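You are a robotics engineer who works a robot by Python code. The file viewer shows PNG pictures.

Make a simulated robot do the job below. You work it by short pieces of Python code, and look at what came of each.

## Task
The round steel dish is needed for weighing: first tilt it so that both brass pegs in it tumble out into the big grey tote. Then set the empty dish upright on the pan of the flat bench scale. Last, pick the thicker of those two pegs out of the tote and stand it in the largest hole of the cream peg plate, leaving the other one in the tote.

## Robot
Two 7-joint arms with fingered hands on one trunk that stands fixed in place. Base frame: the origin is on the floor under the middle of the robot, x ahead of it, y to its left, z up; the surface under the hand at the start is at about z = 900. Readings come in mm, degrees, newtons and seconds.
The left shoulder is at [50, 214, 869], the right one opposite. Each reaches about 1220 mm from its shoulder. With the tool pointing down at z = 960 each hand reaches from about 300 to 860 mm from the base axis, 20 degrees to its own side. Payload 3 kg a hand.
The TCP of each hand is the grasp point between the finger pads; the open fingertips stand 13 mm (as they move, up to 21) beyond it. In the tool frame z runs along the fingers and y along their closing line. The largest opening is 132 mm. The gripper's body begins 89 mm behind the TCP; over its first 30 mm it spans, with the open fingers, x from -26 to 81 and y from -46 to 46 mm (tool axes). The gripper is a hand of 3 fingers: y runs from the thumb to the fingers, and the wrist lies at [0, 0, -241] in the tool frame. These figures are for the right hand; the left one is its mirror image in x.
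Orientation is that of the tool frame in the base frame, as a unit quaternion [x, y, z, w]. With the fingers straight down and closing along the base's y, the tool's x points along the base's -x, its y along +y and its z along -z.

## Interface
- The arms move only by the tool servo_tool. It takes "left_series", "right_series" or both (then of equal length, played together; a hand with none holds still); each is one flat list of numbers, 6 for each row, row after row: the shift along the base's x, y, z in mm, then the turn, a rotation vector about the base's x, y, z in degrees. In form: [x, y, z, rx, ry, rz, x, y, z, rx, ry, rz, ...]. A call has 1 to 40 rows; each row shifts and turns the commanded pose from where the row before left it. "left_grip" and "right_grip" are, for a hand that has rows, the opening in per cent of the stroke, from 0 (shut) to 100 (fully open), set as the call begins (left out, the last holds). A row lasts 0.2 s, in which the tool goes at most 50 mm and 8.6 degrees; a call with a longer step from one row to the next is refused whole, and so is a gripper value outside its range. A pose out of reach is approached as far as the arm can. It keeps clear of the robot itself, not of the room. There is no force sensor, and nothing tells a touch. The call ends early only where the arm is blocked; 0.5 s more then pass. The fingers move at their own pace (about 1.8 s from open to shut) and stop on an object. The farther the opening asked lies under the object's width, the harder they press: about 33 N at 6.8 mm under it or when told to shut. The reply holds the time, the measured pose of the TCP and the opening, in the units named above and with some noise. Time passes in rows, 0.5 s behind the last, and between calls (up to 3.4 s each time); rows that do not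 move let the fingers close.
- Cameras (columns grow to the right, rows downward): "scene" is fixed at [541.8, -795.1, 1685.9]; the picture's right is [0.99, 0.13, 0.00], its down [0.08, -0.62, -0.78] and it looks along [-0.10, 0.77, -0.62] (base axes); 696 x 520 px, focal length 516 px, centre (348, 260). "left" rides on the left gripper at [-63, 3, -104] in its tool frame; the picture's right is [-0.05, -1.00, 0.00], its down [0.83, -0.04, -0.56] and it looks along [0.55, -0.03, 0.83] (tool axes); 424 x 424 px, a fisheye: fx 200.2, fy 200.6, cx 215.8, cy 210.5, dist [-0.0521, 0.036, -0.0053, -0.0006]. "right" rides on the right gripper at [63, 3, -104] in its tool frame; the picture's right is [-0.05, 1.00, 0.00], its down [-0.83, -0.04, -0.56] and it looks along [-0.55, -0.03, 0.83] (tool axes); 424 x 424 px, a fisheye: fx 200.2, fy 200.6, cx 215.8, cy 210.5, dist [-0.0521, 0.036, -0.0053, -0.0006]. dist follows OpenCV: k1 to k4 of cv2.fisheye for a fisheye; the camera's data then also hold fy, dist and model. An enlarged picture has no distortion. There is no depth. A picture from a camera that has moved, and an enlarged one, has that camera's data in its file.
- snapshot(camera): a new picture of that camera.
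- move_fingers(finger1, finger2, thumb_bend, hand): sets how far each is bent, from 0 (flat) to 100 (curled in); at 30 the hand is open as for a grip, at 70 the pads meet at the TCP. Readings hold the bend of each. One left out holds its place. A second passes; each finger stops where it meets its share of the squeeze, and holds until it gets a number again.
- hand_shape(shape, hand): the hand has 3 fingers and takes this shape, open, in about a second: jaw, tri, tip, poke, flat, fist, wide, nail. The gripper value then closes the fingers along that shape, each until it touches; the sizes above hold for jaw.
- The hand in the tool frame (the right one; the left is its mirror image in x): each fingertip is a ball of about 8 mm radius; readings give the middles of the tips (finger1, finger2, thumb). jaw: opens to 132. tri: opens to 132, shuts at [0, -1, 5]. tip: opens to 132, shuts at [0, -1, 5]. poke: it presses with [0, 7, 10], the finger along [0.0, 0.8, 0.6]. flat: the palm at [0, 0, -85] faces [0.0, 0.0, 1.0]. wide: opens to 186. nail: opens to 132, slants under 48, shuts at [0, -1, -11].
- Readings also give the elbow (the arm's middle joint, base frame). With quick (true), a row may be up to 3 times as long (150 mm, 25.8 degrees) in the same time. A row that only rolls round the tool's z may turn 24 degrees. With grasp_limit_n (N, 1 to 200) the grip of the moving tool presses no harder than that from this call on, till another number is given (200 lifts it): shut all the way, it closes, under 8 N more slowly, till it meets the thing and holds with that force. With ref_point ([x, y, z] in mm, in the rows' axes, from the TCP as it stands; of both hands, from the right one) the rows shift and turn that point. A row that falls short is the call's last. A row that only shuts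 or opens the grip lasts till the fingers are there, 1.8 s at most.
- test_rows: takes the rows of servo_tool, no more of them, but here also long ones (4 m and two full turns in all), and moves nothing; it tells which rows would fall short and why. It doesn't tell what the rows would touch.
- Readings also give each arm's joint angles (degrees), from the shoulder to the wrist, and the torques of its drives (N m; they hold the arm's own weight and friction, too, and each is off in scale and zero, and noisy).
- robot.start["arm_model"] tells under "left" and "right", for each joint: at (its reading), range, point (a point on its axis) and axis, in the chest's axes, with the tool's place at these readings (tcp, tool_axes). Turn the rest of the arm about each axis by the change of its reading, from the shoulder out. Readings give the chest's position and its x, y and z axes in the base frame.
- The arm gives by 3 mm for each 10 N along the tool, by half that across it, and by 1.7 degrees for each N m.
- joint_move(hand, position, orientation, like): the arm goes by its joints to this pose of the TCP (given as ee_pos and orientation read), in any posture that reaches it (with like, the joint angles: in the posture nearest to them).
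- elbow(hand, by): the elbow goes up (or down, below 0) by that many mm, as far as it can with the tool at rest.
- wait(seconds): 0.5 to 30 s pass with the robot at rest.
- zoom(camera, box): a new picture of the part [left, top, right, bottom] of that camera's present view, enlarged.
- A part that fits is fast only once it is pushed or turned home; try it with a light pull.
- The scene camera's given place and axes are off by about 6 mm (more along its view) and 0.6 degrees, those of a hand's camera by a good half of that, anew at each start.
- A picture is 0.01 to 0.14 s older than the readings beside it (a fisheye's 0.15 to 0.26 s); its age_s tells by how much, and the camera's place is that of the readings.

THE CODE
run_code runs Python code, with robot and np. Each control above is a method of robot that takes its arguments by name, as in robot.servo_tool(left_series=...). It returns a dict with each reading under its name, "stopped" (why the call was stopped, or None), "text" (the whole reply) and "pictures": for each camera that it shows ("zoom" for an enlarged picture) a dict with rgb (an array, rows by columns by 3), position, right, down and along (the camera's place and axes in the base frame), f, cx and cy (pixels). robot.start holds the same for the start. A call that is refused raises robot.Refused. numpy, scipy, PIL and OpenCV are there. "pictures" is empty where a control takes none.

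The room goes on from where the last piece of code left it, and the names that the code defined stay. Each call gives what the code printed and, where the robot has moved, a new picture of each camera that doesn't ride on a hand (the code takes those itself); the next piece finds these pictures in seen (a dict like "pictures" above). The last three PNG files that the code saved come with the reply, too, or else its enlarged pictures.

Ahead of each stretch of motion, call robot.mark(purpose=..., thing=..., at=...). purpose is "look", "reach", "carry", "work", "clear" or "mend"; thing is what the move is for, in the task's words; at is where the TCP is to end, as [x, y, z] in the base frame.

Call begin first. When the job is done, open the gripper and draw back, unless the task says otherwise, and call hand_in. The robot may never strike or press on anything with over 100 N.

Request:
begin()

```text
The code runs in /workdir/runs/start0.
t: 0.0
left_ee_pos: [426.9, 90.1, 1269.3]
left_orientation: [0.061, 0.998, 0.001, 0.0]
left_width: 131.7
left_shape: jaw
left_bend: [30.0, 30.0, 30.0]
left_fingertips: [[-12.1, 74.1, 4.9], [12.0, 73.9, 5.0], [0.1, -74.8, 4.3]]
left_joint angles: [-18.6, 1.7, 0.2, 14.3, -0.5, 39.3, 101.3]
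left_joint torques: [0.34, -9.86, -0.06, -5.73, -0.01, -0.08, -0.11]
left_elbow: [192.7, 171.6, 1518.2]
right_ee_pos: [372.9, -227.9, 1268.6]
right_orientation: [0.06, 0.998, 0.0, 0.0]
right_width: 131.8
right_shape: jaw
right_bend: [30.0, 30.0, 30.0]
right_fingertips: [[12.2, 74.4, 5.5], [-11.9, 73.4, 5.2], [-0.2, -75.5, 4.5]]
right_joint angles: [-3.7, -2.1, 2.5, 17.5, -5.7, 38.7, -81.3]
right_joint torques: [0.21, -6.75, -1.75, -4.23, -0.14, -0.03, -0.18]
right_elbow: [121.9, -236.8, 1522.6]
chest position: [-0.3, 0.3, 953.6]
chest axes: [[1.0, 0.0, 0.0], [0.0, 1.0, 0.0], [0.0, 0.0, 1.0]]
at 0 s; pictures: scene
```

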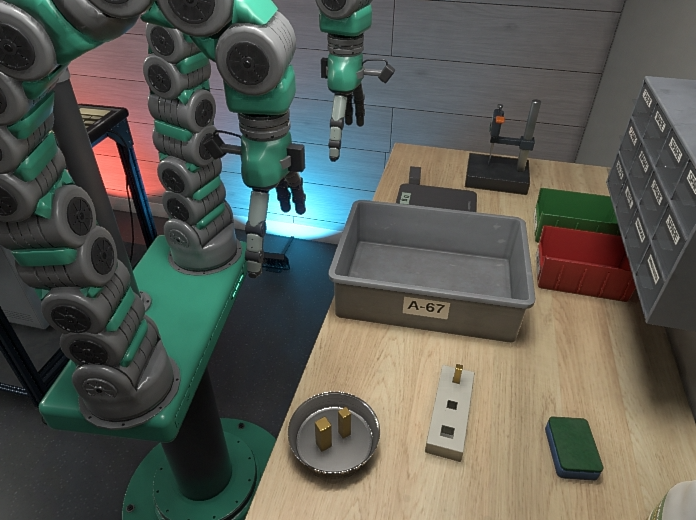

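```python
import json
from PIL import Image
print(robot.start.keys())
print(json.dumps(robot.start["arm_model"], default=str))
sc=robot.start['pictures']['scene']
print({k:v for k,v in sc.items() if k!='rgb'})
def save(p,name,scale=1):
    im=Image.fromarray(np.asarray(p['rgb']).astype('uint8'))
    if scale!=1: im=im.resize((int(im.width*scale),int(im.height*scale)),Image.LANCZOS)
    im.save(name)
z1=robot.zoom(camera='scene',box=[275,375,395,485])['pictures']['zoom']
z2=robot.zoom(camera='scene',box=[400,350,510,470])['pictures']['zoom']
z3=robot.zoom(camera='scene',box=[370,140,550,260])['pictures']['zoom']
for z in (z1,z2,z3): print({k:v for k,v in z.items() if k!='rgb'},z['rgb'].shape)
save(z1,'z1.png');save(z2,'z2.png');save(z3,'z3.png')
```

```text
dict_keys(['stopped', 'text', 't', 'left_ee_pos', 'left_orientation', 'left_width', 'left_shape', 'left_bend', 'left_fingertips', 'left_joint angles', 'left_joint torques', 'left_elbow', 'right_ee_pos', 'right_orientation', 'right_width', 'right_shape', 'right_bend', 'right_fingertips', 'right_joint angles', 'right_joint torques', 'right_elbow', 'chest position', 'chest axes', 'pictures', 'arm_model'])
{"left": {"at": [-18.56, 1.66, 0.22, 14.28, -0.48, 39.3, 101.34], "range": [[-141.0, 141.0], [-24.0, 37.0], [-36.0, 36.0], [-17.0, 37.0], [-164.0, 164.0], [-39.0, 39.0], [-172.0, 172.0]], "point": [[50.0, 213.7, -85.0], [56.2, 211.7, 151.4], [68.8, 207.7, 302.3], [192.2, 168.5, 563.3], [255.8, 147.4, 598.8], [426.8, 90.9, 555.8], [426.8, 90.9, 495.8]], "axis": [[0.0, 0.0, 1.0], [0.9547, 2.844, 0.0], [-1.8889, 0.6341, 0.1734], [1.2704, 3.7928, -0.0301], [-0.8391, 0.2774, -0.4679], [0.9416, 2.8484, -0.0002], [0.0, 0.0001, 1.0]], "slides": [false, false, false, false, false, false, false], "tcp": [426.8, 90.9, 314.4], "tool_axes":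 [[-0.9926, 0.121, 0.0], [0.121, 0.9926, -0.0001], [0.0, -0.0001, -1.0]]}, "right": {"at": [-3.69, -2.11, 2.54, 17.52, -5.7, 38.72, -81.29], "range": [[-141.0, 141.0], [-24.0, 37.0], [-36.0, 36.0], [-17.0, 37.0], [-164.0, 164.0], [-39.0, 39.0], [-172.0, 172.0]], "point": [[50.0, -213.8, -85.0], [41.7, -214.3, 151.3], [25.3, -218.7, 301.8], [124.1, -235.0, 569.2], [192.1, -232.9, 602.6], [372.1, -227.5, 555.9], [372.1, -227.6, 495.9]], "axis": [[0.0, 0.0, -1.0], [-0.1932, 2.9938, 0.0], [1.9837, 0.128, 0.2201], [-0.2954, 3.9736, 0.3514], [0.8972, 0.0277, 0.4408], [-0.0908, 2.9986, -0.0038], [-0.0002, -0.0013, -1.0]], "slides": [false, false, false, false, false, false, false], "tcp": [372.0, -227.8, 314.5], "tool_axes": [[-0.9926, 0.1215, 0.0001], [0.1215, 0.9926, -0.0013], [-0.0002, -0.0013, -1.0]]}}
{'position': array([ 541.8, -795.1, 1685.9]), 'right': array([0.992, 0.126, 0.   ]), 'down': array([ 0.0787, -0.6199, -0.7807]), 'along': array([-0.0984,  0.7745, -0.6249]), 'f': 515.7, 'cx': 348.0, 'cy': 260.0, 'age_s': 0.042}
{'position': array([ 541.8, -795.1, 1685.9]), 'right': array([0.992, 0.126, 0.   ]), 'down': array([ 0.0787, -0.6199, -0.7807]), 'along': array([-0.0984,  0.7745, -0.6249]), 'f': 2437.7, 'cx': 409.5, 'cy': -543.6, 'age_s': 0.042} (520, 696, 3)
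{'position': array([ 541.8, -795.1, 1685.9]), 'right': array([0.992, 0.126, 0.   ]), 'down': array([ 0.0787, -0.6199, -0.7807]), 'along': array([-0.0984,  0.7745, -0.6249]), 'f': 2234.6, 'cx': -115.7, 'cy': -390.0, 'age_s': 0.042} (520, 696, 3)
{'position': array([ 541.8, -795.1, 1685.9]), 'right': array([0.992, 0.126, 0.   ]), 'down': array([ 0.0787, -0.6199, -0.7807]), 'along': array([-0.0984,  0.7745, -0.6249]), 'f': 1993.9, 'cx': -85.1, 'cy': 492.0, 'age_s': 0.042} (520, 696, 3)
at 0 s; pictures: z1.png, z2.png, z3.png
```

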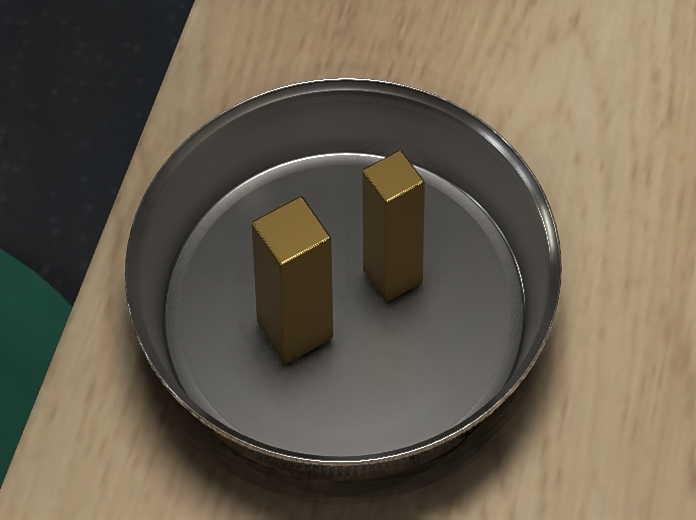

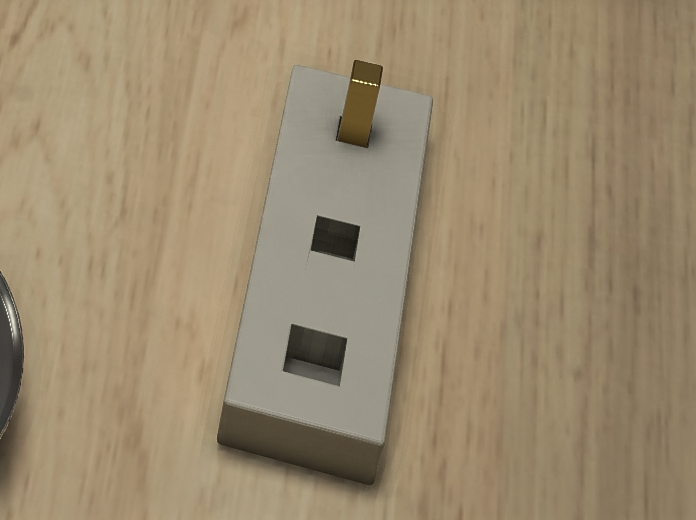

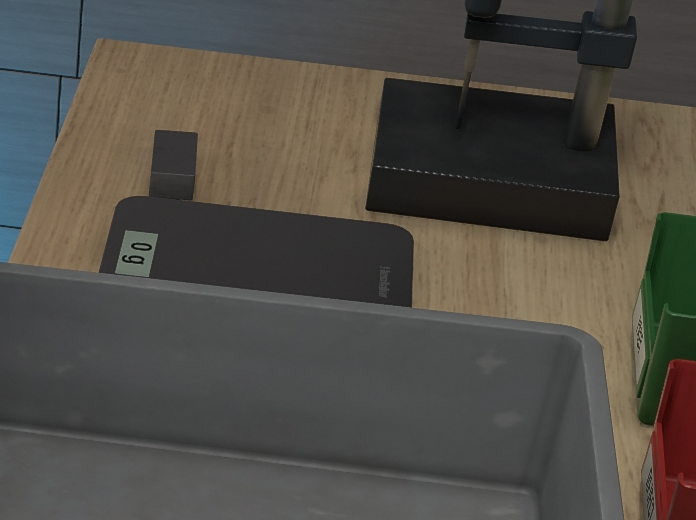

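```python
L0=robot.snapshot(camera='left')['pictures']['left']
R0=robot.snapshot(camera='right')['pictures']['right']
for z in (L0,R0): print({k:v for k,v in z.items() if k!='rgb'},z['rgb'].shape)
save(L0,'L0.png',2);save(R0,'R0.png',2);save(sc,'sc.png',2)
```

```text
{'position': array([ 489.3,   87. , 1372.1]), 'right': array([-7.040e-02, -9.975e-01, -3.000e-04]), 'down': array([-0.8301,  0.0584,  0.5546]), 'along': array([-0.5531,  0.0393, -0.8321]), 'f': 200.2, 'cx': 215.8, 'cy': 210.5, 'fy': 200.6, 'dist': array([-0.0521,  0.036 , -0.0053, -0.0006]), 'model': 'fisheye', 'age_s': 0.179} (424, 424, 3)
{'position': array([ 310.3, -218. , 1370.1]), 'right': array([ 1.729e-01,  9.849e-01, -4.000e-04]), 'down': array([ 0.8193, -0.1436,  0.5551]), 'along': array([ 0.5466, -0.0963, -0.8318]), 'f': 200.2, 'cx': 215.8, 'cy': 210.5, 'fy': 200.6, 'dist': array([-0.0521,  0.036 , -0.0053, -0.0006]), 'model': 'fisheye', 'age_s': 0.24} (424, 424, 3)
at 0 s; pictures: L0.png, R0.png, sc.png
```

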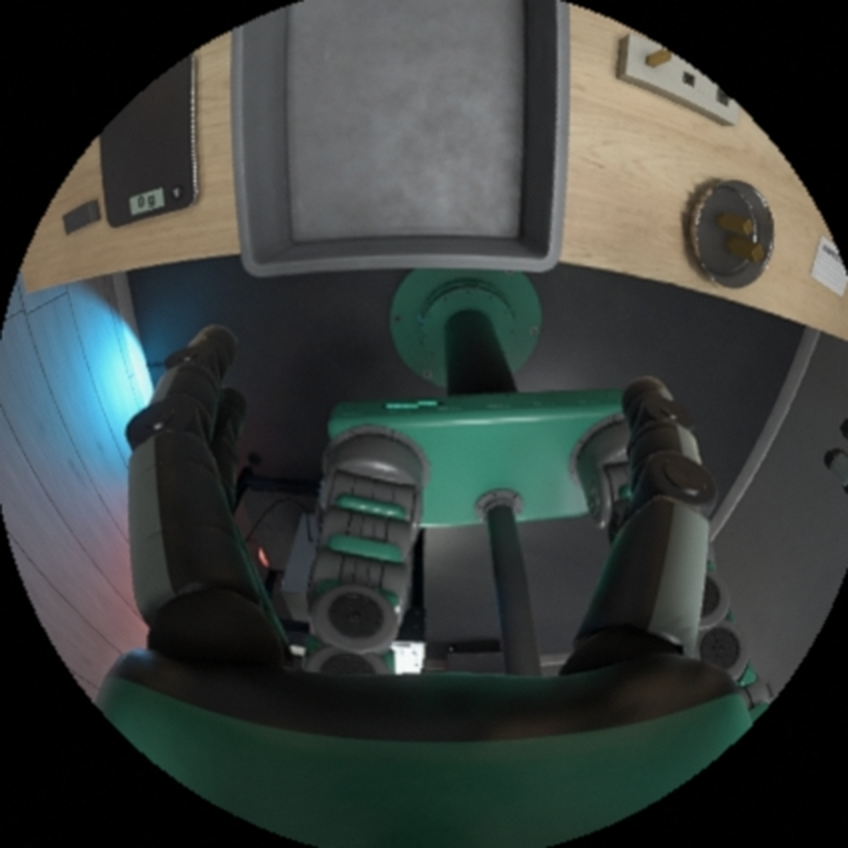

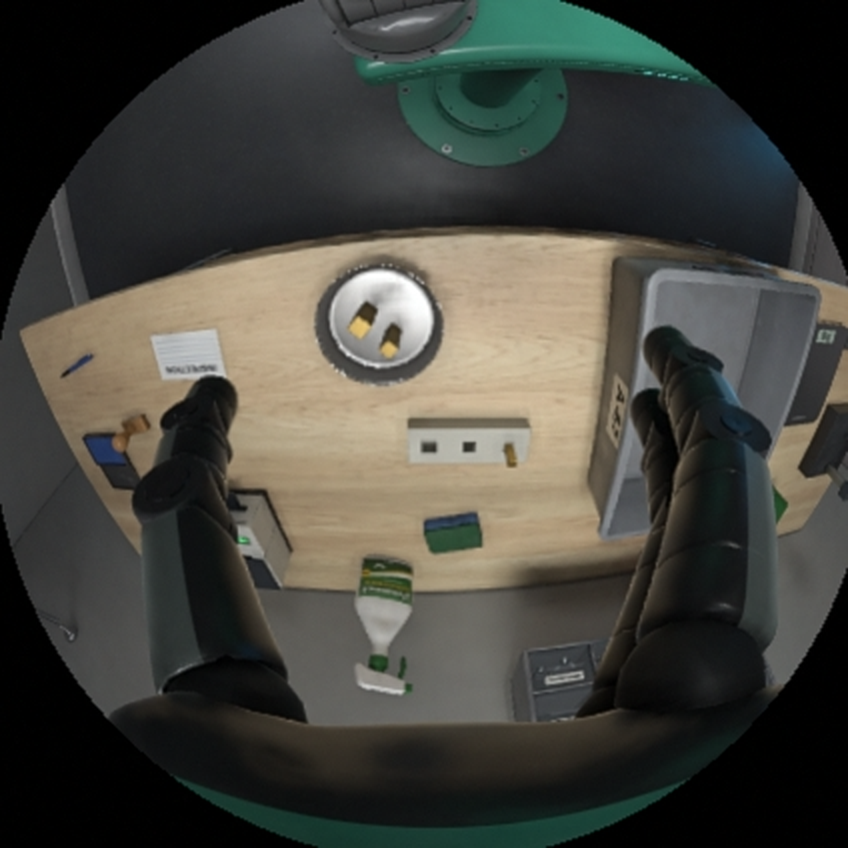

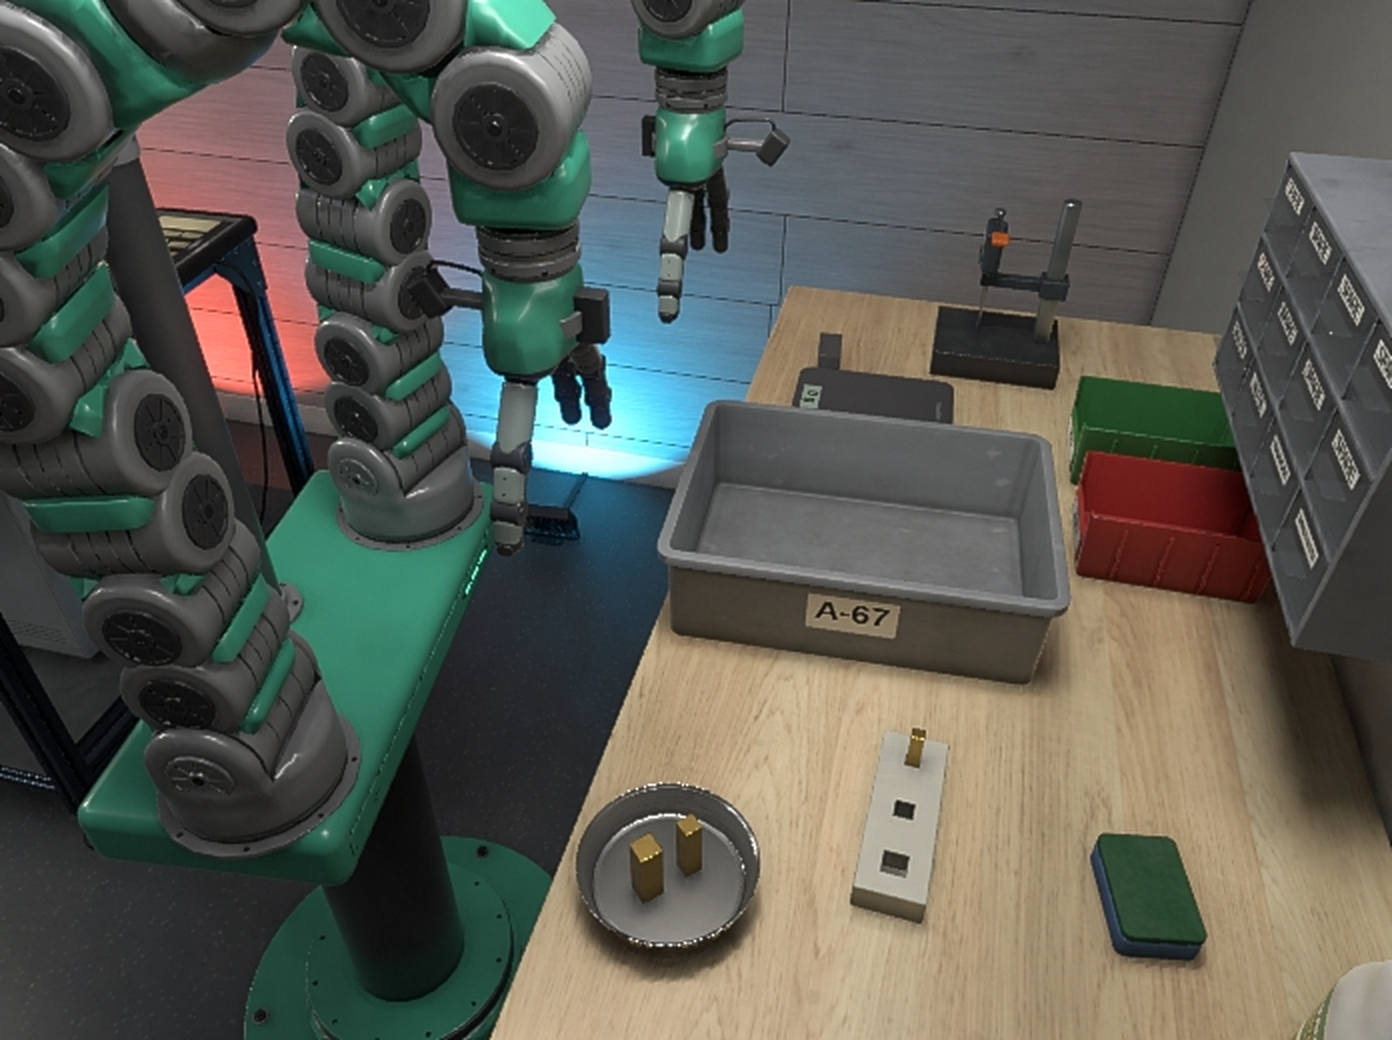

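```python
import cv2
from scipy.spatial.transform import Rotation as Rot
from scipy.optimize import least_squares
from PIL import ImageDraw
def ray(p,u,v):
    fy=p.get('fy',p['f'])
    x=(u-p['cx'])/p['f']; y=(v-p['cy'])/fy
    if p.get('model')=='fisheye':
        td=np.hypot(x,y); k=p['dist']; t=td
        for _ in range(30):
            t=t-(t*(1+k[0]*t**2+k[1]*t**4+k[2]*t**6+k[3]*t**8)-td)/(1+3*k[0]*t**2+5*k[1]*t**4+7*k[2]*t**6+9*k[3]*t**8)
        d=np.array([np.sin(t)*x/max(td,1e-9),np.sin(t)*y/max(td,1e-9),np.cos(t)])
    else: d=np.array([x,y,1.])
    w=d[0]*np.array(p['right'])+d[1]*np.array(p['down'])+d[2]*np.array(p['along'])
    return np.array(p['position'],float),w/np.linalg.norm(w)
def proj(p,P):
    d=np.asarray(P,float)-np.array(p['position'])
    x=d@np.array(p['right']);y=d@np.array(p['down']);z=d@np.array(p['along'])
    fy=p.get('fy',p['f'])
    if p.get('model')=='fisheye':
        r=np.hypot(x,y);t=np.arctan2(r,z);k=p['dist']
        td=t*(1+k[0]*t**2+k[1]*t**4+k[2]*t**6+k[3]*t**8)
        return np.stack([p['cx']+p['f']*td*x/r,p['cy']+fy*td*y/r],-1)
    return np.stack([p['cx']+p['f']*x/z,p['cy']+fy*y/z],-1)
def atz(p,u,v,z):
    o,d=ray(p,u,v); return o+d*(z-o[2])/d[2]
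def tri(*obs):
    A=np.zeros((3,3));b=np.zeros(3);rs=[]
    for p,u,v in obs:
        o,d=ray(p,u,v);M=np.eye(3)-np.outer(d,d);A+=M;b+=M@o;rs.append((o,M))
    X=np.linalg.solve(A,b)
    return X.round(1),[round(float(np.linalg.norm(M@(X-o))),1) for o,M in rs]
def zm(cam,box,name=None):
    z=robot.zoom(camera=cam,box=box)['pictures']['zoom']
    if name: save(z,name)
    return z
def info(z): print({k:v for k,v in z.items() if k!='rgb'},z['rgb'].shape)
r1=zm('right',[150,120,230,200]); r2=zm('right',[195,185,275,265]); l1=zm('left',[25,15,135,125])
for z,n in ((r1,'r1'),(r2,'r2'),(l1,'l1')): info(z); save(z,n+'.png',2)
```

```text
{'position': array([ 310.3, -218. , 1370.1]), 'right': array([ 1.729e-01,  9.849e-01, -4.000e-04]), 'down': array([ 0.8193, -0.1436,  0.5551]), 'along': array([ 0.5466, -0.0963, -0.8318]), 'f': 920.4, 'cx': 348.3, 'cy': 472.0, 'age_s': 0.24} (424, 424, 3)
{'position': array([ 310.3, -218. , 1370.1]), 'right': array([ 1.729e-01,  9.849e-01, -4.000e-04]), 'down': array([ 0.8193, -0.1436,  0.5551]), 'along': array([ 0.5466, -0.0963, -0.8318]), 'f': 1002.5, 'cx': 107.3, 'cy': 132.9, 'age_s': 0.24} (424, 424, 3)
{'position': array([ 489.3,   87. , 1372.1]), 'right': array([-7.040e-02, -9.975e-01, -3.000e-04]), 'down': array([-0.8301,  0.0584,  0.5546]), 'along': array([-0.5531,  0.0393, -0.8321]), 'f': 252.6, 'cx': 541.5, 'cy': 541.5, 'age_s': 0.179} (424, 424, 3)
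at 0 s; pictures: r1.png, r2.png, l1.png
```

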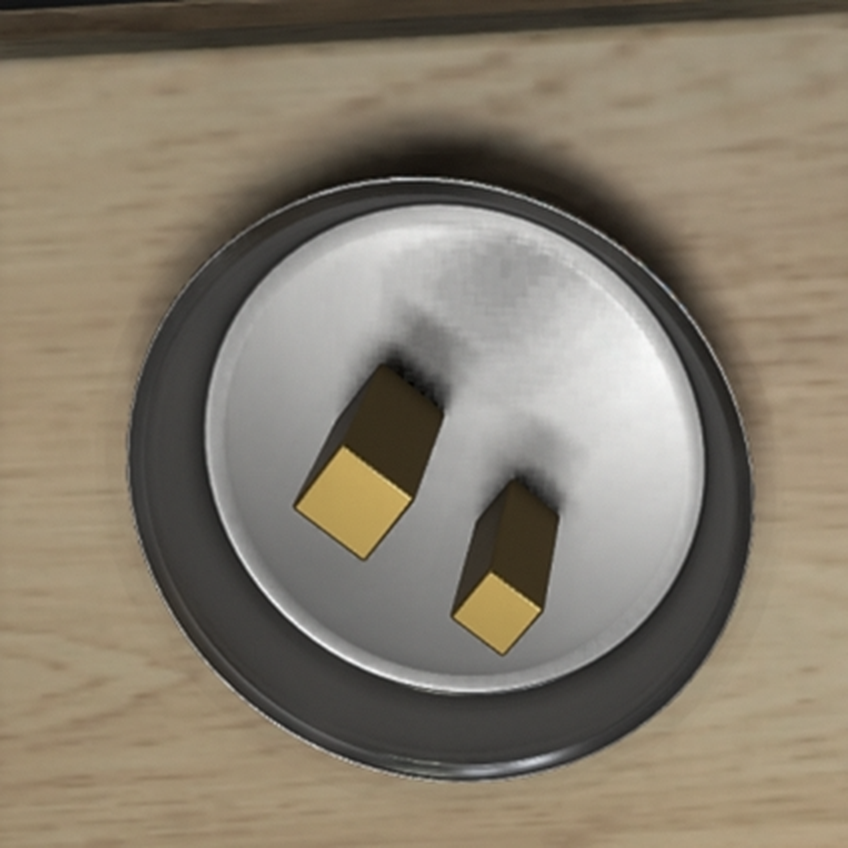

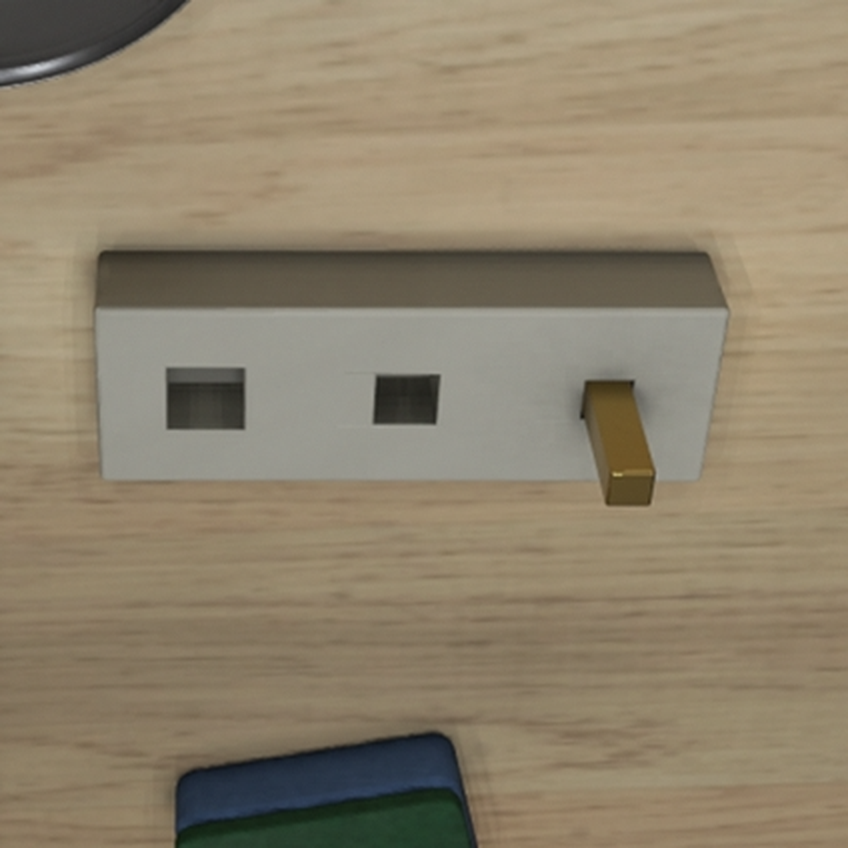

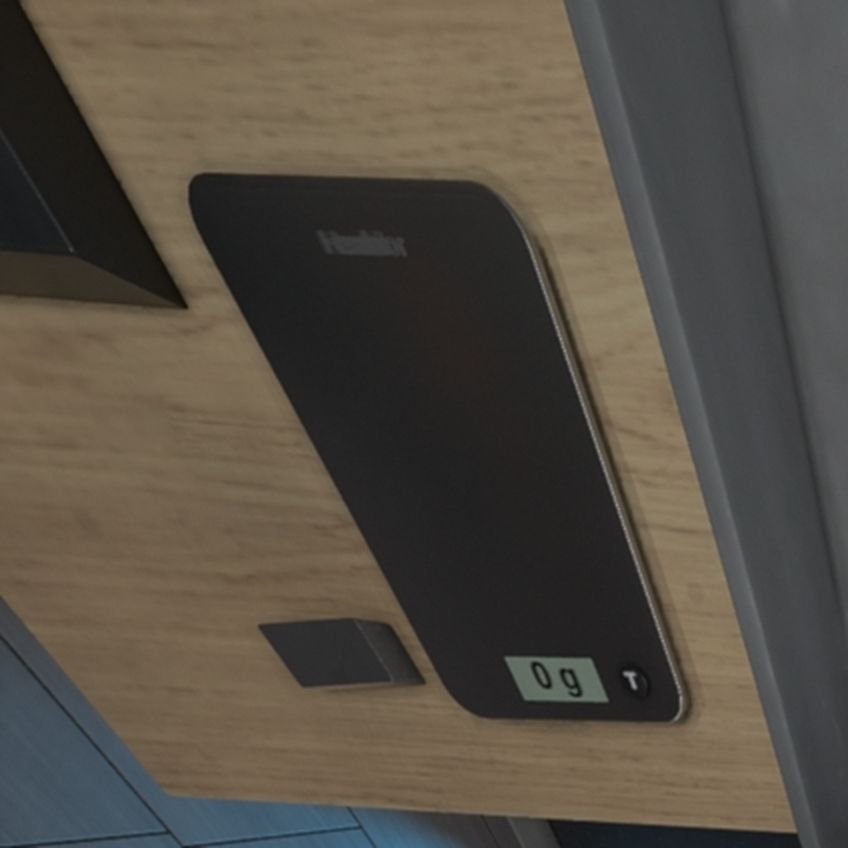

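```python
def T2(a,pa,b,pb,sa=1,sb=2): return tri((a,pa[0]/sa,pa[1]/sa),(b,pb[0]/sb,pb[1]/sb))
print('big peg')
for a,b in zip([(253,224),(302,197),(330,236),(282,263)],[(344,447),(411,498),(365,560),(294,507)]): print(T2(z1,a,r1,b))
print('small peg')
for a,b in zip([(363,170),(401,150),(424,181),(387,201)],[(491,573),(542,609),(502,655),(453,616)]): print(T2(z1,a,r1,b))
print('peg bottoms'); print(T2(z1,(258,324),r1,(385,364)), T2(z1,(287,364),r1,(338,418)))
print('plate')
for a,b in zip([(294,66),(433,97),(384,443),(225,402)],[(728,311),(700,480),(102,480),(95,309)]): print(T2(z2,a,r2,b))
print('plate bottom',T2(z2,(218,441),r2,(99,252)))
print('hole')
for a,b in zip([(291,324),(347,337),(341,385),(283,371)],[(245,368),(245,430),(167,430),(166,368)]): print(T2(z2,a,r2,b))
print('scale')
for a,b in [((125,230),(504,657)),((157,233),(505,657)),((384,282),(362,243)),((366,209),(187,308)),((155,130),(303,686)),((198,132),(259,625)),((97,39),(168,794))]: print(T2(z3,a,l1,b))
print(T2(z3,(125,230),l1,(526,701)),T2(z3,(150,277),l1,(592,658)))
# dish rim fit
def fitcirc(obs,x0):
    def res(q):
        out=[]
        for p,pts,s in obs:
            for u,v in pts:
                P=atz(p,u/s,v/s,q[2]); out.append(np.hypot(*(P[:2]-q[:2]))-q[3])
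        return out
    r=least_squares(res,x0); return r.x.round(1),np.round(r.fun,1)
print('rim',fitcirc([(z1,[(343,78),(125,270),(562,265),(340,463),(200,121),(500,130),(190,407),(500,405)],1),(r1,[(420,177),(127,450),(755,510),(460,782),(220,248),(660,290),(660,705),(220,680)],2)],[470,-270,940,70]))
print('floor',fitcirc([(z1,[(345,153),(165,315),(524,305),(230,190),(470,200)],1),(r1,[(440,204),(205,430),(705,470),(460,693),(280,265),(630,290),(630,630),(280,610)],2)],[470,-270,900,60]))
z4=zm('scene',[320,190,550,350],'z4.png')
l2=zm('left',[105,20,295,150]); save(l2,'l2.png',2)
r3=zm('right',[285,120,424,280]); save(r3,'r3.png',2)
```

```text
big peg
(array([ 429.5, -320.6,  964. ]), [1.8, 1.8])
(array([ 444. , -308.5,  964.5]), [1.3, 1.3])
(array([ 456.1, -322.8,  965.3]), [1.5, 1.5])
(array([ 441.4, -335.2,  965.1]), [1.1, 1.1])
small peg
(array([ 463.8, -295. ,  965.1]), [2.0, 2.0])
(array([ 475.4, -285.1,  964.6]), [1.5, 1.5])
(array([ 484.9, -297. ,  965.2]), [1.6, 1.6])
(array([ 473.3, -306.3,  964.7]), [1.6, 1.6])
peg bottoms
(array([ 428.9, -320. ,  902.2]), [2.0, 2.0]) (array([ 440.9, -335. ,  902.8]), [1.0, 1.0])
plate
(array([ 641.3, -136.5,  920.4]), [3.4, 3.4])
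(array([ 700.3, -146.3,  920.4]), [3.2, 3.2])
(array([ 671., -316.,  921.]), [2.1, 2.1])
(array([ 612.1, -305.8,  920.1]), [2.2, 2.2])
plate bottom (array([ 611.8, -305.8,  892.6]), [1.9, 1.9])
hole
(array([ 637.6, -268.8,  921.4]), [2.6, 2.6])
(array([ 659. , -272.3,  921.9]), [2.5, 2.5])
(array([ 655.7, -293.9,  921.6]), [2.1, 2.1])
(array([ 634.1, -290.3,  921.4]), [2.4, 2.4])
scale
(array([549.7, 453.8, 942.6]), [15.2, 15.2])
(array([563.3, 475.3, 923.7]), [4.5, 4.5])
(array([723.9, 435.7, 920.7]), [3.9, 3.9])
(array([718.6, 557.5, 908.4]), [3.6, 3.6])
(array([556.7, 614.4, 933.5]), [4.8, 4.8])
(array([588.9, 613.2, 934.4]), [3.7, 3.7])
(array([503.2, 795.5, 920.4]), [5.9, 5.9])
(array([539.8, 479.8, 921.3]), [4.4, 4.4]) (array([559.8, 419.5, 920.3]), [3.9, 3.9])
rim (array([ 458.2, -309.1,  933. ,   76.6]), array([-1.4,  1.3, -1.5,  0.7,  2.2, -1.1,  0.6,  0.3, -0.8, -1.4,  1.8,
        1.1, -1.3, -1.1,  0.5,  0.1]))
floor (array([ 458.2, -308.8,  902.9,   64.1]), array([-1. ,  1.7, -1.4,  1. , -2.9, -0.5, -0.8,  1.8,  1.9, -1.6,  0.1,
        1.2,  0.4]))
at 0 s; pictures: z4.png, l2.png, r3.png
```

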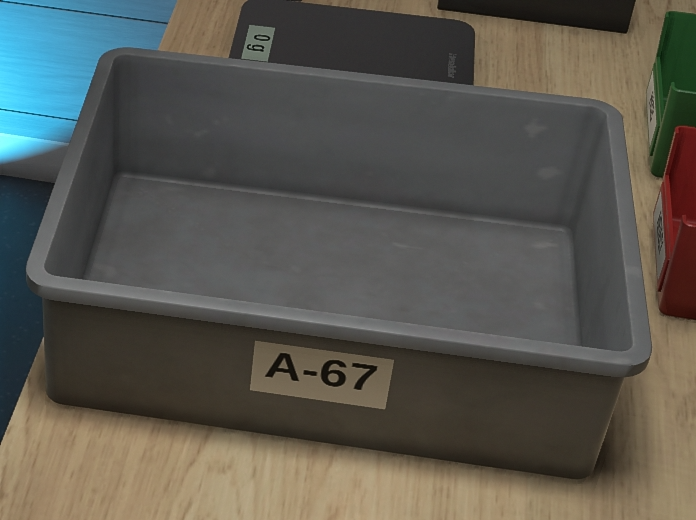

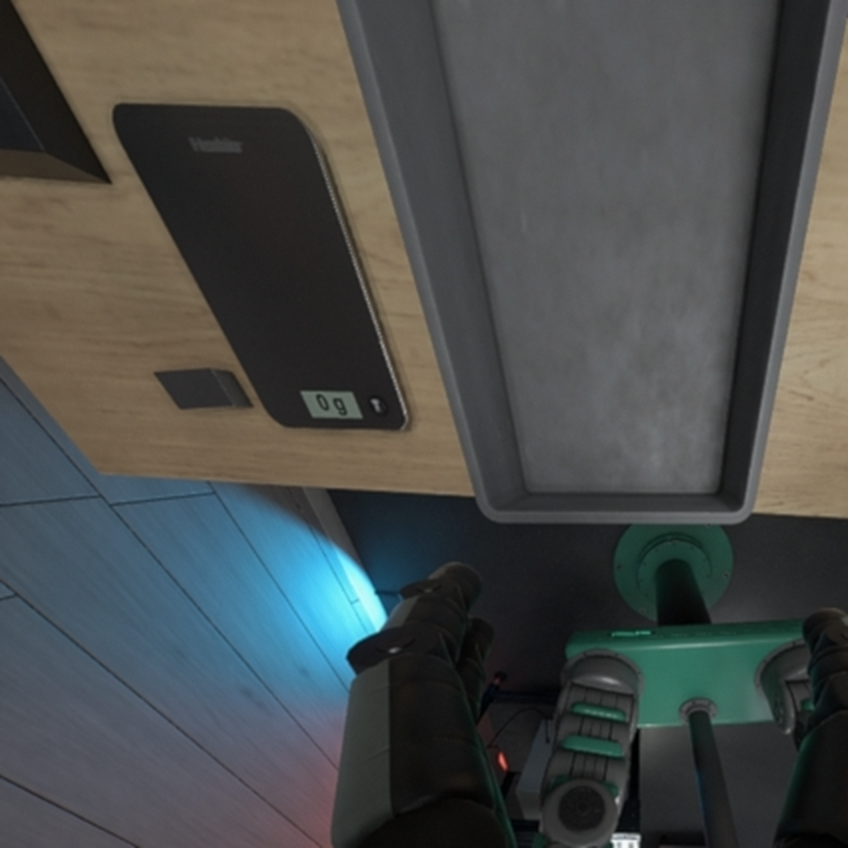

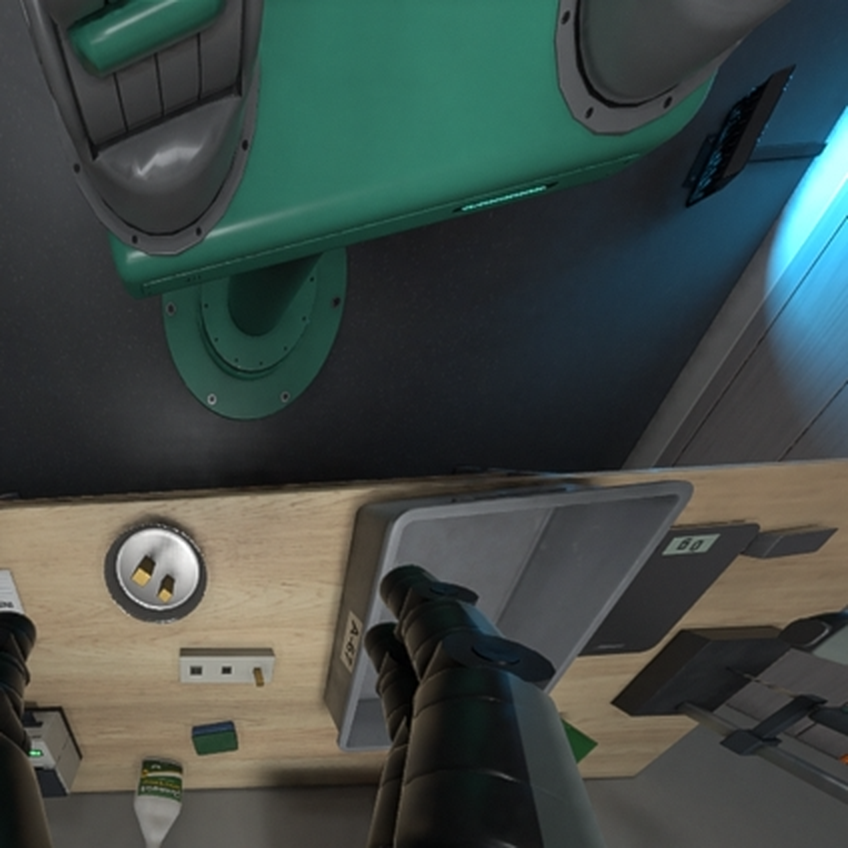

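```python
print('tote inner rim corners')
for a,b in [((116,55),(497,511)),((45,271),(744,512))]: print(T2(z4,a,l2,b))
print('tote floor corner',T2(z4,(121,175),l2,(527,492)))
print('r3',T2(z4,(116,55),r3,(678,490)),T2(z4,(45,271),r3,(400,524)), T2(z4,(648,365),r3,(342,748)))
for zz in (1010,1020,1030):
    print(zz,[atz(z4,u,v,zz).round(0) for u,v in [(116,55),(607,109),(631,349),(45,271)]])
print('floor',[atz(z4,u,v,904).round(0) for u,v in [(121,175),(572,228),(48,400),(592,478)]])
print('scale top',[atz(l1,u/2,v/2,918).round(0) for u,v in [(175,174),(511,183),(697,722),(466,716),(632,681),(504,657),(608,703)]])
# rectified profile of fingers in tool y-z plane
def pose(r,h): return np.array(r[h+'_ee_pos'],float),Rot.from_quat(r[h+'_orientation']).as_matrix()
def rectify(p,O,U,V,ur,vr,s):
    uu,vv=np.meshgrid(np.arange(ur[0],ur[1],1/s),np.arange(vr[0],vr[1],1/s))
    P=np.array(O)+uu[...,None]*np.array(U)+vv[...,None]*np.array(V)
    q=proj(p,P).astype('float32')-0.5
    return cv2.remap(np.asarray(p['rgb']).astype('uint8'),q[...,0],q[...,1],cv2.INTER_CUBIC)
P0,M0=pose(robot.start,'right')
im=rectify(R0,P0+M0[:,0]*0,M0[:,1],M0[:,2],(-110,110),(-100,30),5)
im=np.clip((im/255.)**0.6*255,0,255).astype('uint8').copy()
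for y in range(-100,101,20): cv2.line(im,((y+110)*5,0),((y+110)*5,650),(255,255,0),1); cv2.putText(im,str(y),((y+110)*5,12),0,0.4,(255,0,0))
for z in range(-100,31,20): cv2.line(im,(0,(z+100)*5),(1100,(z+100)*5),(255,255,0),1); cv2.putText(im,str(z),(0,(z+100)*5),0,0.4,(255,0,0))
Image.fromarray(im).save('fing.png')
h1=zm('scene',[190,100,340,290],'h1.png'); h2=zm('scene',[290,20,420,170],'h2.png')
```

```text
tote inner rim corners
(array([ 437.4,  251. , 1021.2]), [3.5, 3.5])
(array([ 418.5,  -16.1, 1019.3]), [2.2, 2.2])
tote floor corner (array([442.1, 257.2, 899. ]), [3.2, 3.2])
r3 (array([ 432.6,  268. , 1012.9]), [1.8, 1.8]) (array([ 416.4,  -12.4, 1017.4]), [0.8, 0.8]) (array([ 805.5,  -38.1, 1005.5]), [3.0, 3.0])
1010 [array([ 432.,  269., 1010.]), array([ 814.,  240., 1010.]), array([ 793.,  -34., 1010.]), array([ 415.,   -5., 1010.])]
1020 [array([ 434.,  254., 1020.]), array([ 810.,  225., 1020.]), array([ 790.,  -45., 1020.]), array([ 416.,  -16., 1020.])]
1030 [array([ 435.,  238., 1030.]), array([ 806.,  209., 1030.]), array([ 786.,  -56., 1030.]), array([ 418.,  -28., 1030.])]
floor [array([440., 251., 904.]), array([807., 225., 904.]), array([417., -20., 904.]), array([789., -47., 904.])]
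scale top [array([754., 516., 918.]), array([740., 353., 918.]), array([524., 368., 918.]), array([539., 534., 918.]), array([550., 402., 918.]), array([569., 483., 918.]), array([539., 426., 918.])]
at 0 s; pictures: fing.png, h1.png, h2.png
```

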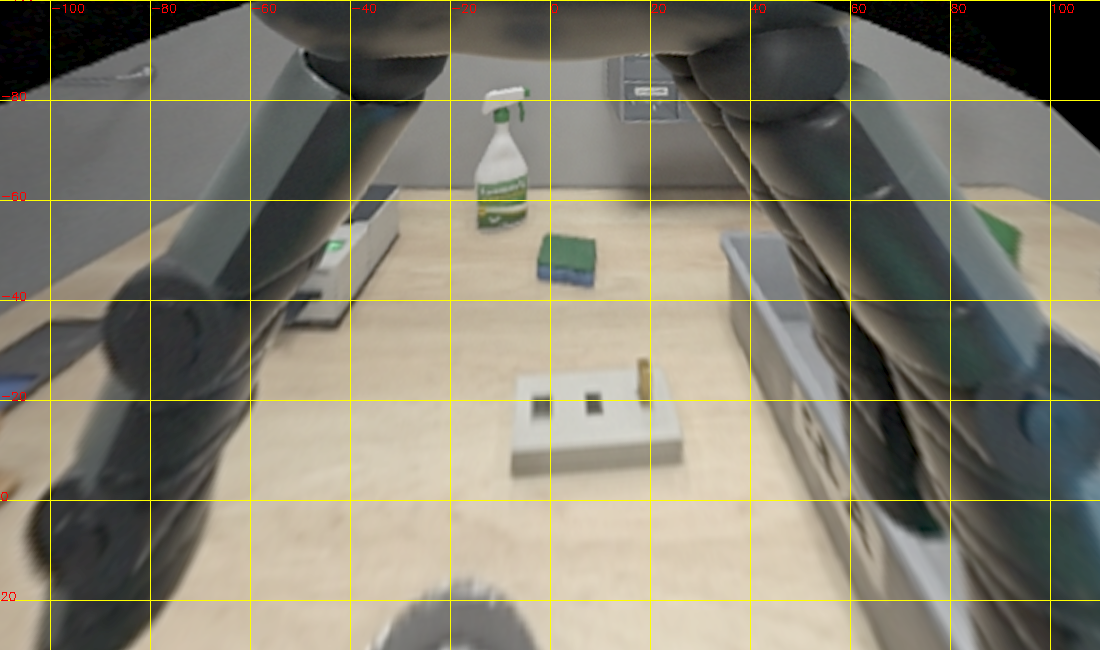

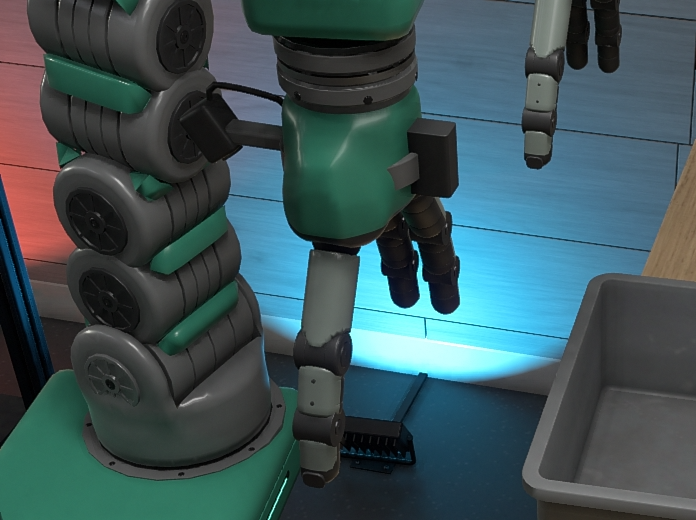

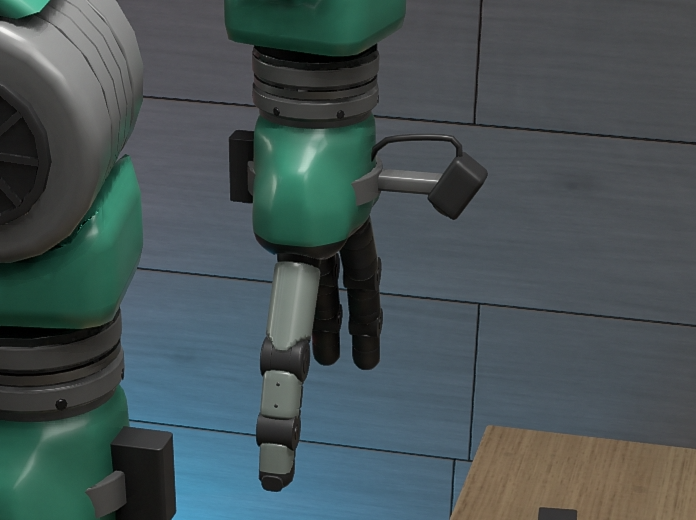

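```python
from scipy.spatial.transform import Slerp
Rdown=np.array([[-1,0,0],[0,1,0],[0,0,-1.]])
def Rz(a): return Rot.from_euler('z',a,degrees=True).as_matrix()
def Rx(a): return Rot.from_euler('x',a,degrees=True).as_matrix()
def Ry(a): return Rot.from_euler('y',a,degrees=True).as_matrix()
cmd={h:pose(robot.start,h) for h in ('left','right')}
def rows_from(start,poses):
    p,M=start; out=[]
    for q,N in poses:
        out+=list(np.array(q)-p)+list(Rot.from_matrix(N@M.T).as_rotvec(degrees=True)); p,M=np.array(q,float),N
    return [float(x) for x in out]
def test(h,poses):
    r=robot.test_rows(**{h+'_series':rows_from(cmd[h],poses)}); print(r['text']); return r
D=np.array([458.2,-309.,900.])
beta=23
def dishpose(yaw,th): return Rz(yaw)@Rx(th)   # dish frame: +y toward grasp
def grip_from_dish(c,yaw,th,g=np.array([0,71,21.])):
    Md=dishpose(yaw,th); return np.array(c)+Md@g, Md@Rx(-beta)@Rdown
def grip_from_lip(l,yaw,th):
    Md=dishpose(yaw,th); return grip_from_dish(np.array(l)-Md@np.array([0,-76,33.]),yaw,th)
for yaw in (0,-20,-35):
    ps=[grip_from_dish(D+[0,0,70],yaw,0),grip_from_dish(D,yaw,0),grip_from_dish(D+[0,0,150],yaw,0),grip_from_dish([620,130,1050],yaw,0)]
    ps+=[grip_from_lip([600,110,z],yaw,th) for z,th in ((1020,25),(980,50),(965,75),(970,95),(985,115),(995,125),(1000,60),(1085,0))]
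    ps+=[grip_from_dish([652,441,1050],15,0),grip_from_dish([652,441,918],15,0)]
    print(yaw,[p[0].round(0).tolist() for p in ps]); test('left',ps)
```

```text
0 [[458.0, -238.0, 991.0], [458.0, -238.0, 921.0], [458.0, -238.0, 1071.0], [620.0, 201.0, 1071.0], [600.0, 248.0, 1071.0], [600.0, 214.0, 1085.0], [600.0, 160.0, 1104.0], [600.0, 109.0, 1117.0], [600.0, 59.0, 1123.0], [600.0, 36.0, 1122.0], [600.0, 194.0, 1121.0], [600.0, 257.0, 1073.0], [634.0, 510.0, 1071.0], [634.0, 510.0, 939.0]]
left hand would fall short: row 8, 9, 10, 11 (row 8: joint 6 at its end (1 is at the shoulder); short by 14.0 mm and 5.0 degrees; another posture of the arm reaches the last pose)
left fingertips at the last pose, as now bent (base frame): [[628.0, 577.0, 904.0], [605.0, 571.0, 904.0], [652.0, 442.0, 964.0]]
-20 [[482.0, -242.0, 991.0], [482.0, -242.0, 921.0], [482.0, -242.0, 1071.0], [644.0, 197.0, 1071.0], [647.0, 240.0, 1071.0], [635.0, 207.0, 1085.0], [617.0, 157.0, 1104.0], [600.0, 109.0, 1117.0], [582.0, 62.0, 1123.0], [575.0, 40.0, 1122.0], [629.0, 189.0, 1121.0], [650.0, 248.0, 1073.0], [634.0, 510.0, 1071.0], [634.0, 510.0, 939.0]]
left hand would fall short: row 8, 9, 10, 11 (row 8: the arm would meet the other arm; short by 33.0 mm and 13.0 degrees; another posture of the arm reaches the last pose)
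left fingertips at the last pose, as now bent (base frame): [[628.0, 577.0, 904.0], [605.0, 571.0, 904.0], [652.0, 442.0, 964.0]]
-35 [[499.0, -251.0, 991.0], [499.0, -251.0, 921.0], [499.0, -251.0, 1071.0], [661.0, 188.0, 1071.0], [679.0, 223.0, 1071.0], [659.0, 195.0, 1085.0], [628.0, 151.0, 1104.0], [600.0, 109.0, 1117.0], [571.0, 68.0, 1123.0], [557.0, 49.0, 1122.0], [648.0, 179.0, 1121.0], [684.0, 230.0, 1073.0], [634.0, 510.0, 1071.0], [634.0, 510.0, 939.0]]
left hand would fall short: row 4, 8, 9, 10, 11, 12, 13 (row 4: joint 6 at its end (1 is at the shoulder); short by 12.0 mm and 0.0 degrees; another posture of the arm reaches the last pose)
left fingertips at the last pose, as now bent (base frame): [[628.0, 577.0, 904.0], [605.0, 571.0, 904.0], [652.0, 442.0, 964.0]]
at 0 s; pictures: scene
```

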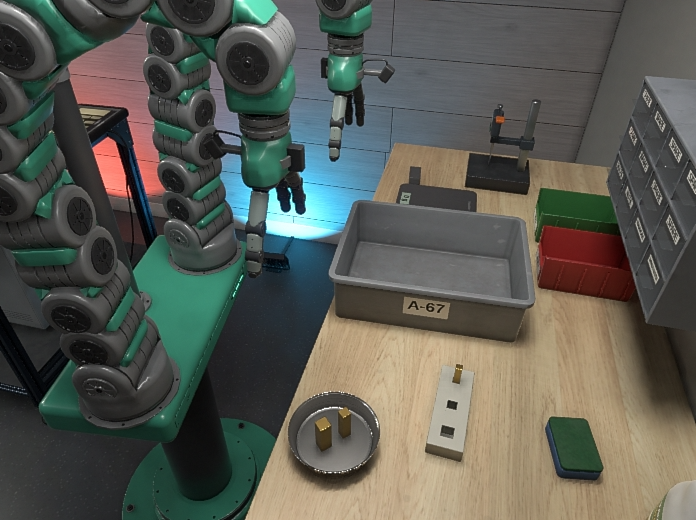

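```python
AM=robot.start['arm_model']; CH=np.array([0,0,954.])
def fk(h,q,full=False):
    m=AM[h]; R=np.eye(3); t=np.zeros(3); pts=[]
    for i in range(7):
        a=np.array(m['axis'][i]); p=np.array(m['point'][i])
        pts.append(R@p+t+CH)
        Ri=Rot.from_rotvec(a*np.radians(q[i]-m['at'][i])).as_matrix()
        t=R@(p-Ri@p)+t; R=R@Ri
    P=R@np.array(m['tcp'])+t+CH; M=R@np.array(m['tool_axes']).T
    return (P,M,pts) if full else (P,M)
def ik(h,P,M,q0,w=0.05,wm=0.0):
    rg=np.array(AM[h]['range']); mid=rg.mean(1); half=(rg[:,1]-rg[:,0])/2
    g=np.linalg.norm(np.array(AM[h]['axis']),axis=1)
    def res(q):
        p,m=fk(h,q)
        return np.r_[p-P,3*Rot.from_matrix(m@M.T).as_rotvec(degrees=True),w*(q-q0)*g,wm*((q-mid)/half)**4]
    r=least_squares(res,np.clip(q0,rg[:,0]+1e-3,rg[:,1]-1e-3),bounds=(rg[:,0],rg[:,1]))
    return r.x,np.linalg.norm(r.fun[:6])
def simpath(h,ps,q0,wm=3):
    q=np.array(q0,float)
    for P,M in ps:
        q,e=ik(h,P,M,q,0.02,wm); pts=fk(h,q,True)[2]
        print(np.round(P),q.round(0),round(e,1),'elbow',pts[3].round(0),'wrist',pts[5].round(0))
    return q
qL=robot.start['left_joint angles']
for yaw0,yaw in ((0,-30),(0,-45),(180,200),(90,90)):
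    print('yaw',yaw0,yaw)
    ps=[grip_from_dish(D+[0,0,70],yaw0,0),grip_from_dish(D,yaw0,0),grip_from_dish(D+[0,0,150],yaw0,0),grip_from_dish([560,100,1050],yaw0,0)]
    ps+=[grip_from_lip([560,110,z],yaw,th) for z,th in ((1020,25),(980,50),(965,75),(970,95),(985,115),(995,125))]
    simpath('left',ps,qL)
```

```text
yaw 0 -30
[ 458. -238.  991.] [-33.  13.  -3.  16.  24.  22. 119.] 0.0 elbow [ 331.    0. 1369.] wrist [ 458. -144. 1213.]
[ 458. -238.  921.] [-32.  15.  -4.  17.  28.  19. 114.] 0.0 elbow [ 355.  -15. 1327.] wrist [ 458. -144. 1143.]
[ 458. -238. 1071.] [-31.  11.  -4.  14.  27.  26. 124.] 0.0 elbow [ 304.   15. 1404.] wrist [ 458. -144. 1293.]
[ 560.  171. 1071.] [ 3. 10.  6. 16. 13. 30. 81.] 0.0 elbow [ 348.  284. 1419.] wrist [ 560.  265. 1293.]
[ 629.  230. 1071.] [ 1. 12. -0. 11. -2. 34. 59.] 0.1 elbow [ 389.  217. 1387.] wrist [ 625.  222. 1312.]
[ 612.  200. 1085.] [ -5.  10.  -9.  15. -10.  27.  76.] 0.0 elbow [ 338.  104. 1414.] wrist [ 557.  105. 1300.]
[ 585.  153. 1104.] [-15.  10. -19.  18. -20.  26.  99.] 0.0 elbow [ 275.  -16. 1376.] wrist [ 490.  -12. 1252.]
[ 560.  109. 1117.] [-26.  12. -22.  20. -33.  29. 117.] 0.0 elbow [ 236.  -84. 1324.] wrist [ 445.  -90. 1192.]
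[ 534.   66. 1123.] [-33.  16. -23.  20. -44.  34. 130.] 0.1 elbow [ 216. -128. 1263.] wrist [ 414. -143. 1115.]
[ 523.   45. 1122.] [-35.  17. -23.  20. -49.  36. 135.] 0.1 elbow [ 214. -143. 1229.] wrist [ 405. -159. 1072.]
yaw 0 -45
[ 458. -238.  991.] [-33.  13.  -3.  16.  24.  22. 119.] 0.0 elbow [ 331.    0. 1369.] wrist [ 458. -144. 1213.]
[ 458. -238.  921.] [-32.  15.  -4.  17.  28.  19. 114.] 0.0 elbow [ 355.  -15. 1327.] wrist [ 458. -144. 1143.]
[ 458. -238. 1071.] [-31.  11.  -4.  14.  27.  26. 124.] 0.0 elbow [ 304.   15. 1404.] wrist [ 458. -144. 1293.]
[ 560.  171. 1071.] [ 3. 10.  6. 16. 13. 30. 81.] 0.0 elbow [ 348.  284. 1419.] wrist [ 560.  265. 1293.]
[ 658.  208. 1071.] [-1. 13. -0.  8. -1. 36. 46.] 0.1 elbow [ 409.  205. 1361.] wrist [ 652.  202. 1312.]
[ 633.  183. 1085.] [-4.  9. -9. 15. -7. 25. 61.] 0.0 elbow [ 337.  107. 1415.] wrist [ 556.  106. 1300.]
[ 595.  145. 1104.] [-14.   8. -21.  20. -16.  20.  89.] 0.0 elbow [ 253.  -20. 1382.] wrist [ 461.   11. 1253.]
[ 559.  109. 1117.] [-28.  11. -25.  24. -34.  21. 121.] 0.0 elbow [ 192.  -97. 1323.] wrist [ 397.  -53. 1192.]
[ 524.   74. 1123.] [-38.  15. -26.  26. -45.  26. 144.] 0.1 elbow [ 156. -143. 1256.] wrist [ 353.  -97. 1115.]
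[ 507.   57. 1122.] [-41.  17. -26.  26. -48.  29. 151.] 0.1 elbow [ 150. -157. 1223.] wrist [ 340. -110. 1072.]
yaw 180 200
[ 458. -380.  991.] [-61.  20.  -1.  -0. -13.  39. -36.] 74.9 elbow [ 252. -164. 1216.] wrist [ 391. -368. 1217.]
[ 458. -380.  921.] [-60.  23.  -1.  -1. -13.  39. -36.] 68.0 elbow [ 260. -172. 1162.] wrist [ 397. -377. 1152.]
[ 458. -380. 1071.] [-61.  18.  -1.   1. -14.  39. -37.] 87.4 elbow [ 240. -150. 1271.] wrist [ 379. -353. 1288.]
[ 560.   29. 1071.] [-35.  13.   1.  11. -22.  37. -62.] 0.1 elbow [ 344.   24. 1374.] wrist [ 560.  -65. 1293.]
[ 607.  -20. 1071.] [-26.  13.   3.   8.  -3.  35. -48.] 0.1 elbow [ 381.   80. 1364.] wrist [ 604.  -12. 1312.]
[ 595.   13. 1085.] [-22.   9.  11.  15.   4.  26. -62.] 0.0 elbow [ 356.  204. 1412.] wrist [ 558.  116. 1300.]
[ 577.   63. 1104.] [-10.   8.  21.  20.  15.  21. -90.] 0.0 elbow [ 329.  350. 1380.] wrist [ 512.  242. 1253.]
[ 560.  111. 1117.] [   5.   11.   25.   23.   34.   22. -120.] 0.0 elbow [ 306.  441. 1324.] wrist [ 481.  327. 1192.]
[ 542.  158. 1123.] [  15.   15.   26.   25.   44.   27. -142.] 0.0 elbow [ 293.  497. 1259.] wrist [ 460.  385. 1115.]
[ 535.  180. 1122.] [  17.   17.   26.   25.   48.   30. -148.] 0.0 elbow [ 294.  512. 1226.] wrist [ 454.  402. 1072.]
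yaw 90 90
[ 387. -309.  991.] [-68.  15.  12.  24. 117. -13.  99.] 0.1 elbow [ 291.  -82. 1311.] wrist [ 293. -309. 1213.]
[ 387. -309.  921.] [-71.  17.  16.  23. 108. -12. 105.] 0.0 elbow [ 307.  -92. 1260.] wrist [ 293. -309. 1143.]
[ 387. -309. 1071.] [-77.  13.  18.  21. 118. -17.  90.] 0.0 elbow [ 279.  -64. 1326.] wrist [ 293. -309. 1293.]
[ 489.  100. 1071.] [-19.   8.  24.  32.  76. -13.  85.] 0.0 elbow [ 338.  328. 1371.] wrist [ 395.  100. 1293.]
[ 422.  110. 1071.] [-21.   7.  26.  33. 105. -16.  66.] 0.0 elbow [ 335.  332. 1364.] wrist [ 430.  110. 1313.]
[ 456.  110. 1085.] [-32.   9.  26.  27. 140. -24.  39.] 0.0 elbow [ 375.  262. 1338.] wrist [ 566.  110. 1300.]
[ 510.  110. 1104.] [-37.  18.  21.  13. 164. -39.  11.] 12.2 elbow [ 443.  139. 1226.] wrist [ 686.  108. 1259.]
[ 561.  110. 1117.] [-29.  19.  15.  14. 164. -39.   7.] 86.3 elbow [ 454.  143. 1231.] wrist [ 697.   97. 1243.]
[ 611.  110. 1123.] [-22.  20.  10.  16. 164. -39.  -0.] 158.8 elbow [ 464.  144. 1225.] wrist [ 704.   86. 1214.]
[ 634.  110. 1122.] [-18.  20.   7.  16. 164. -39.  -4.] 192.9 elbow [ 468.  143. 1220.] wrist [ 706.   80. 1195.]
at 0 s; pictures: none, as the robot has not moved
```

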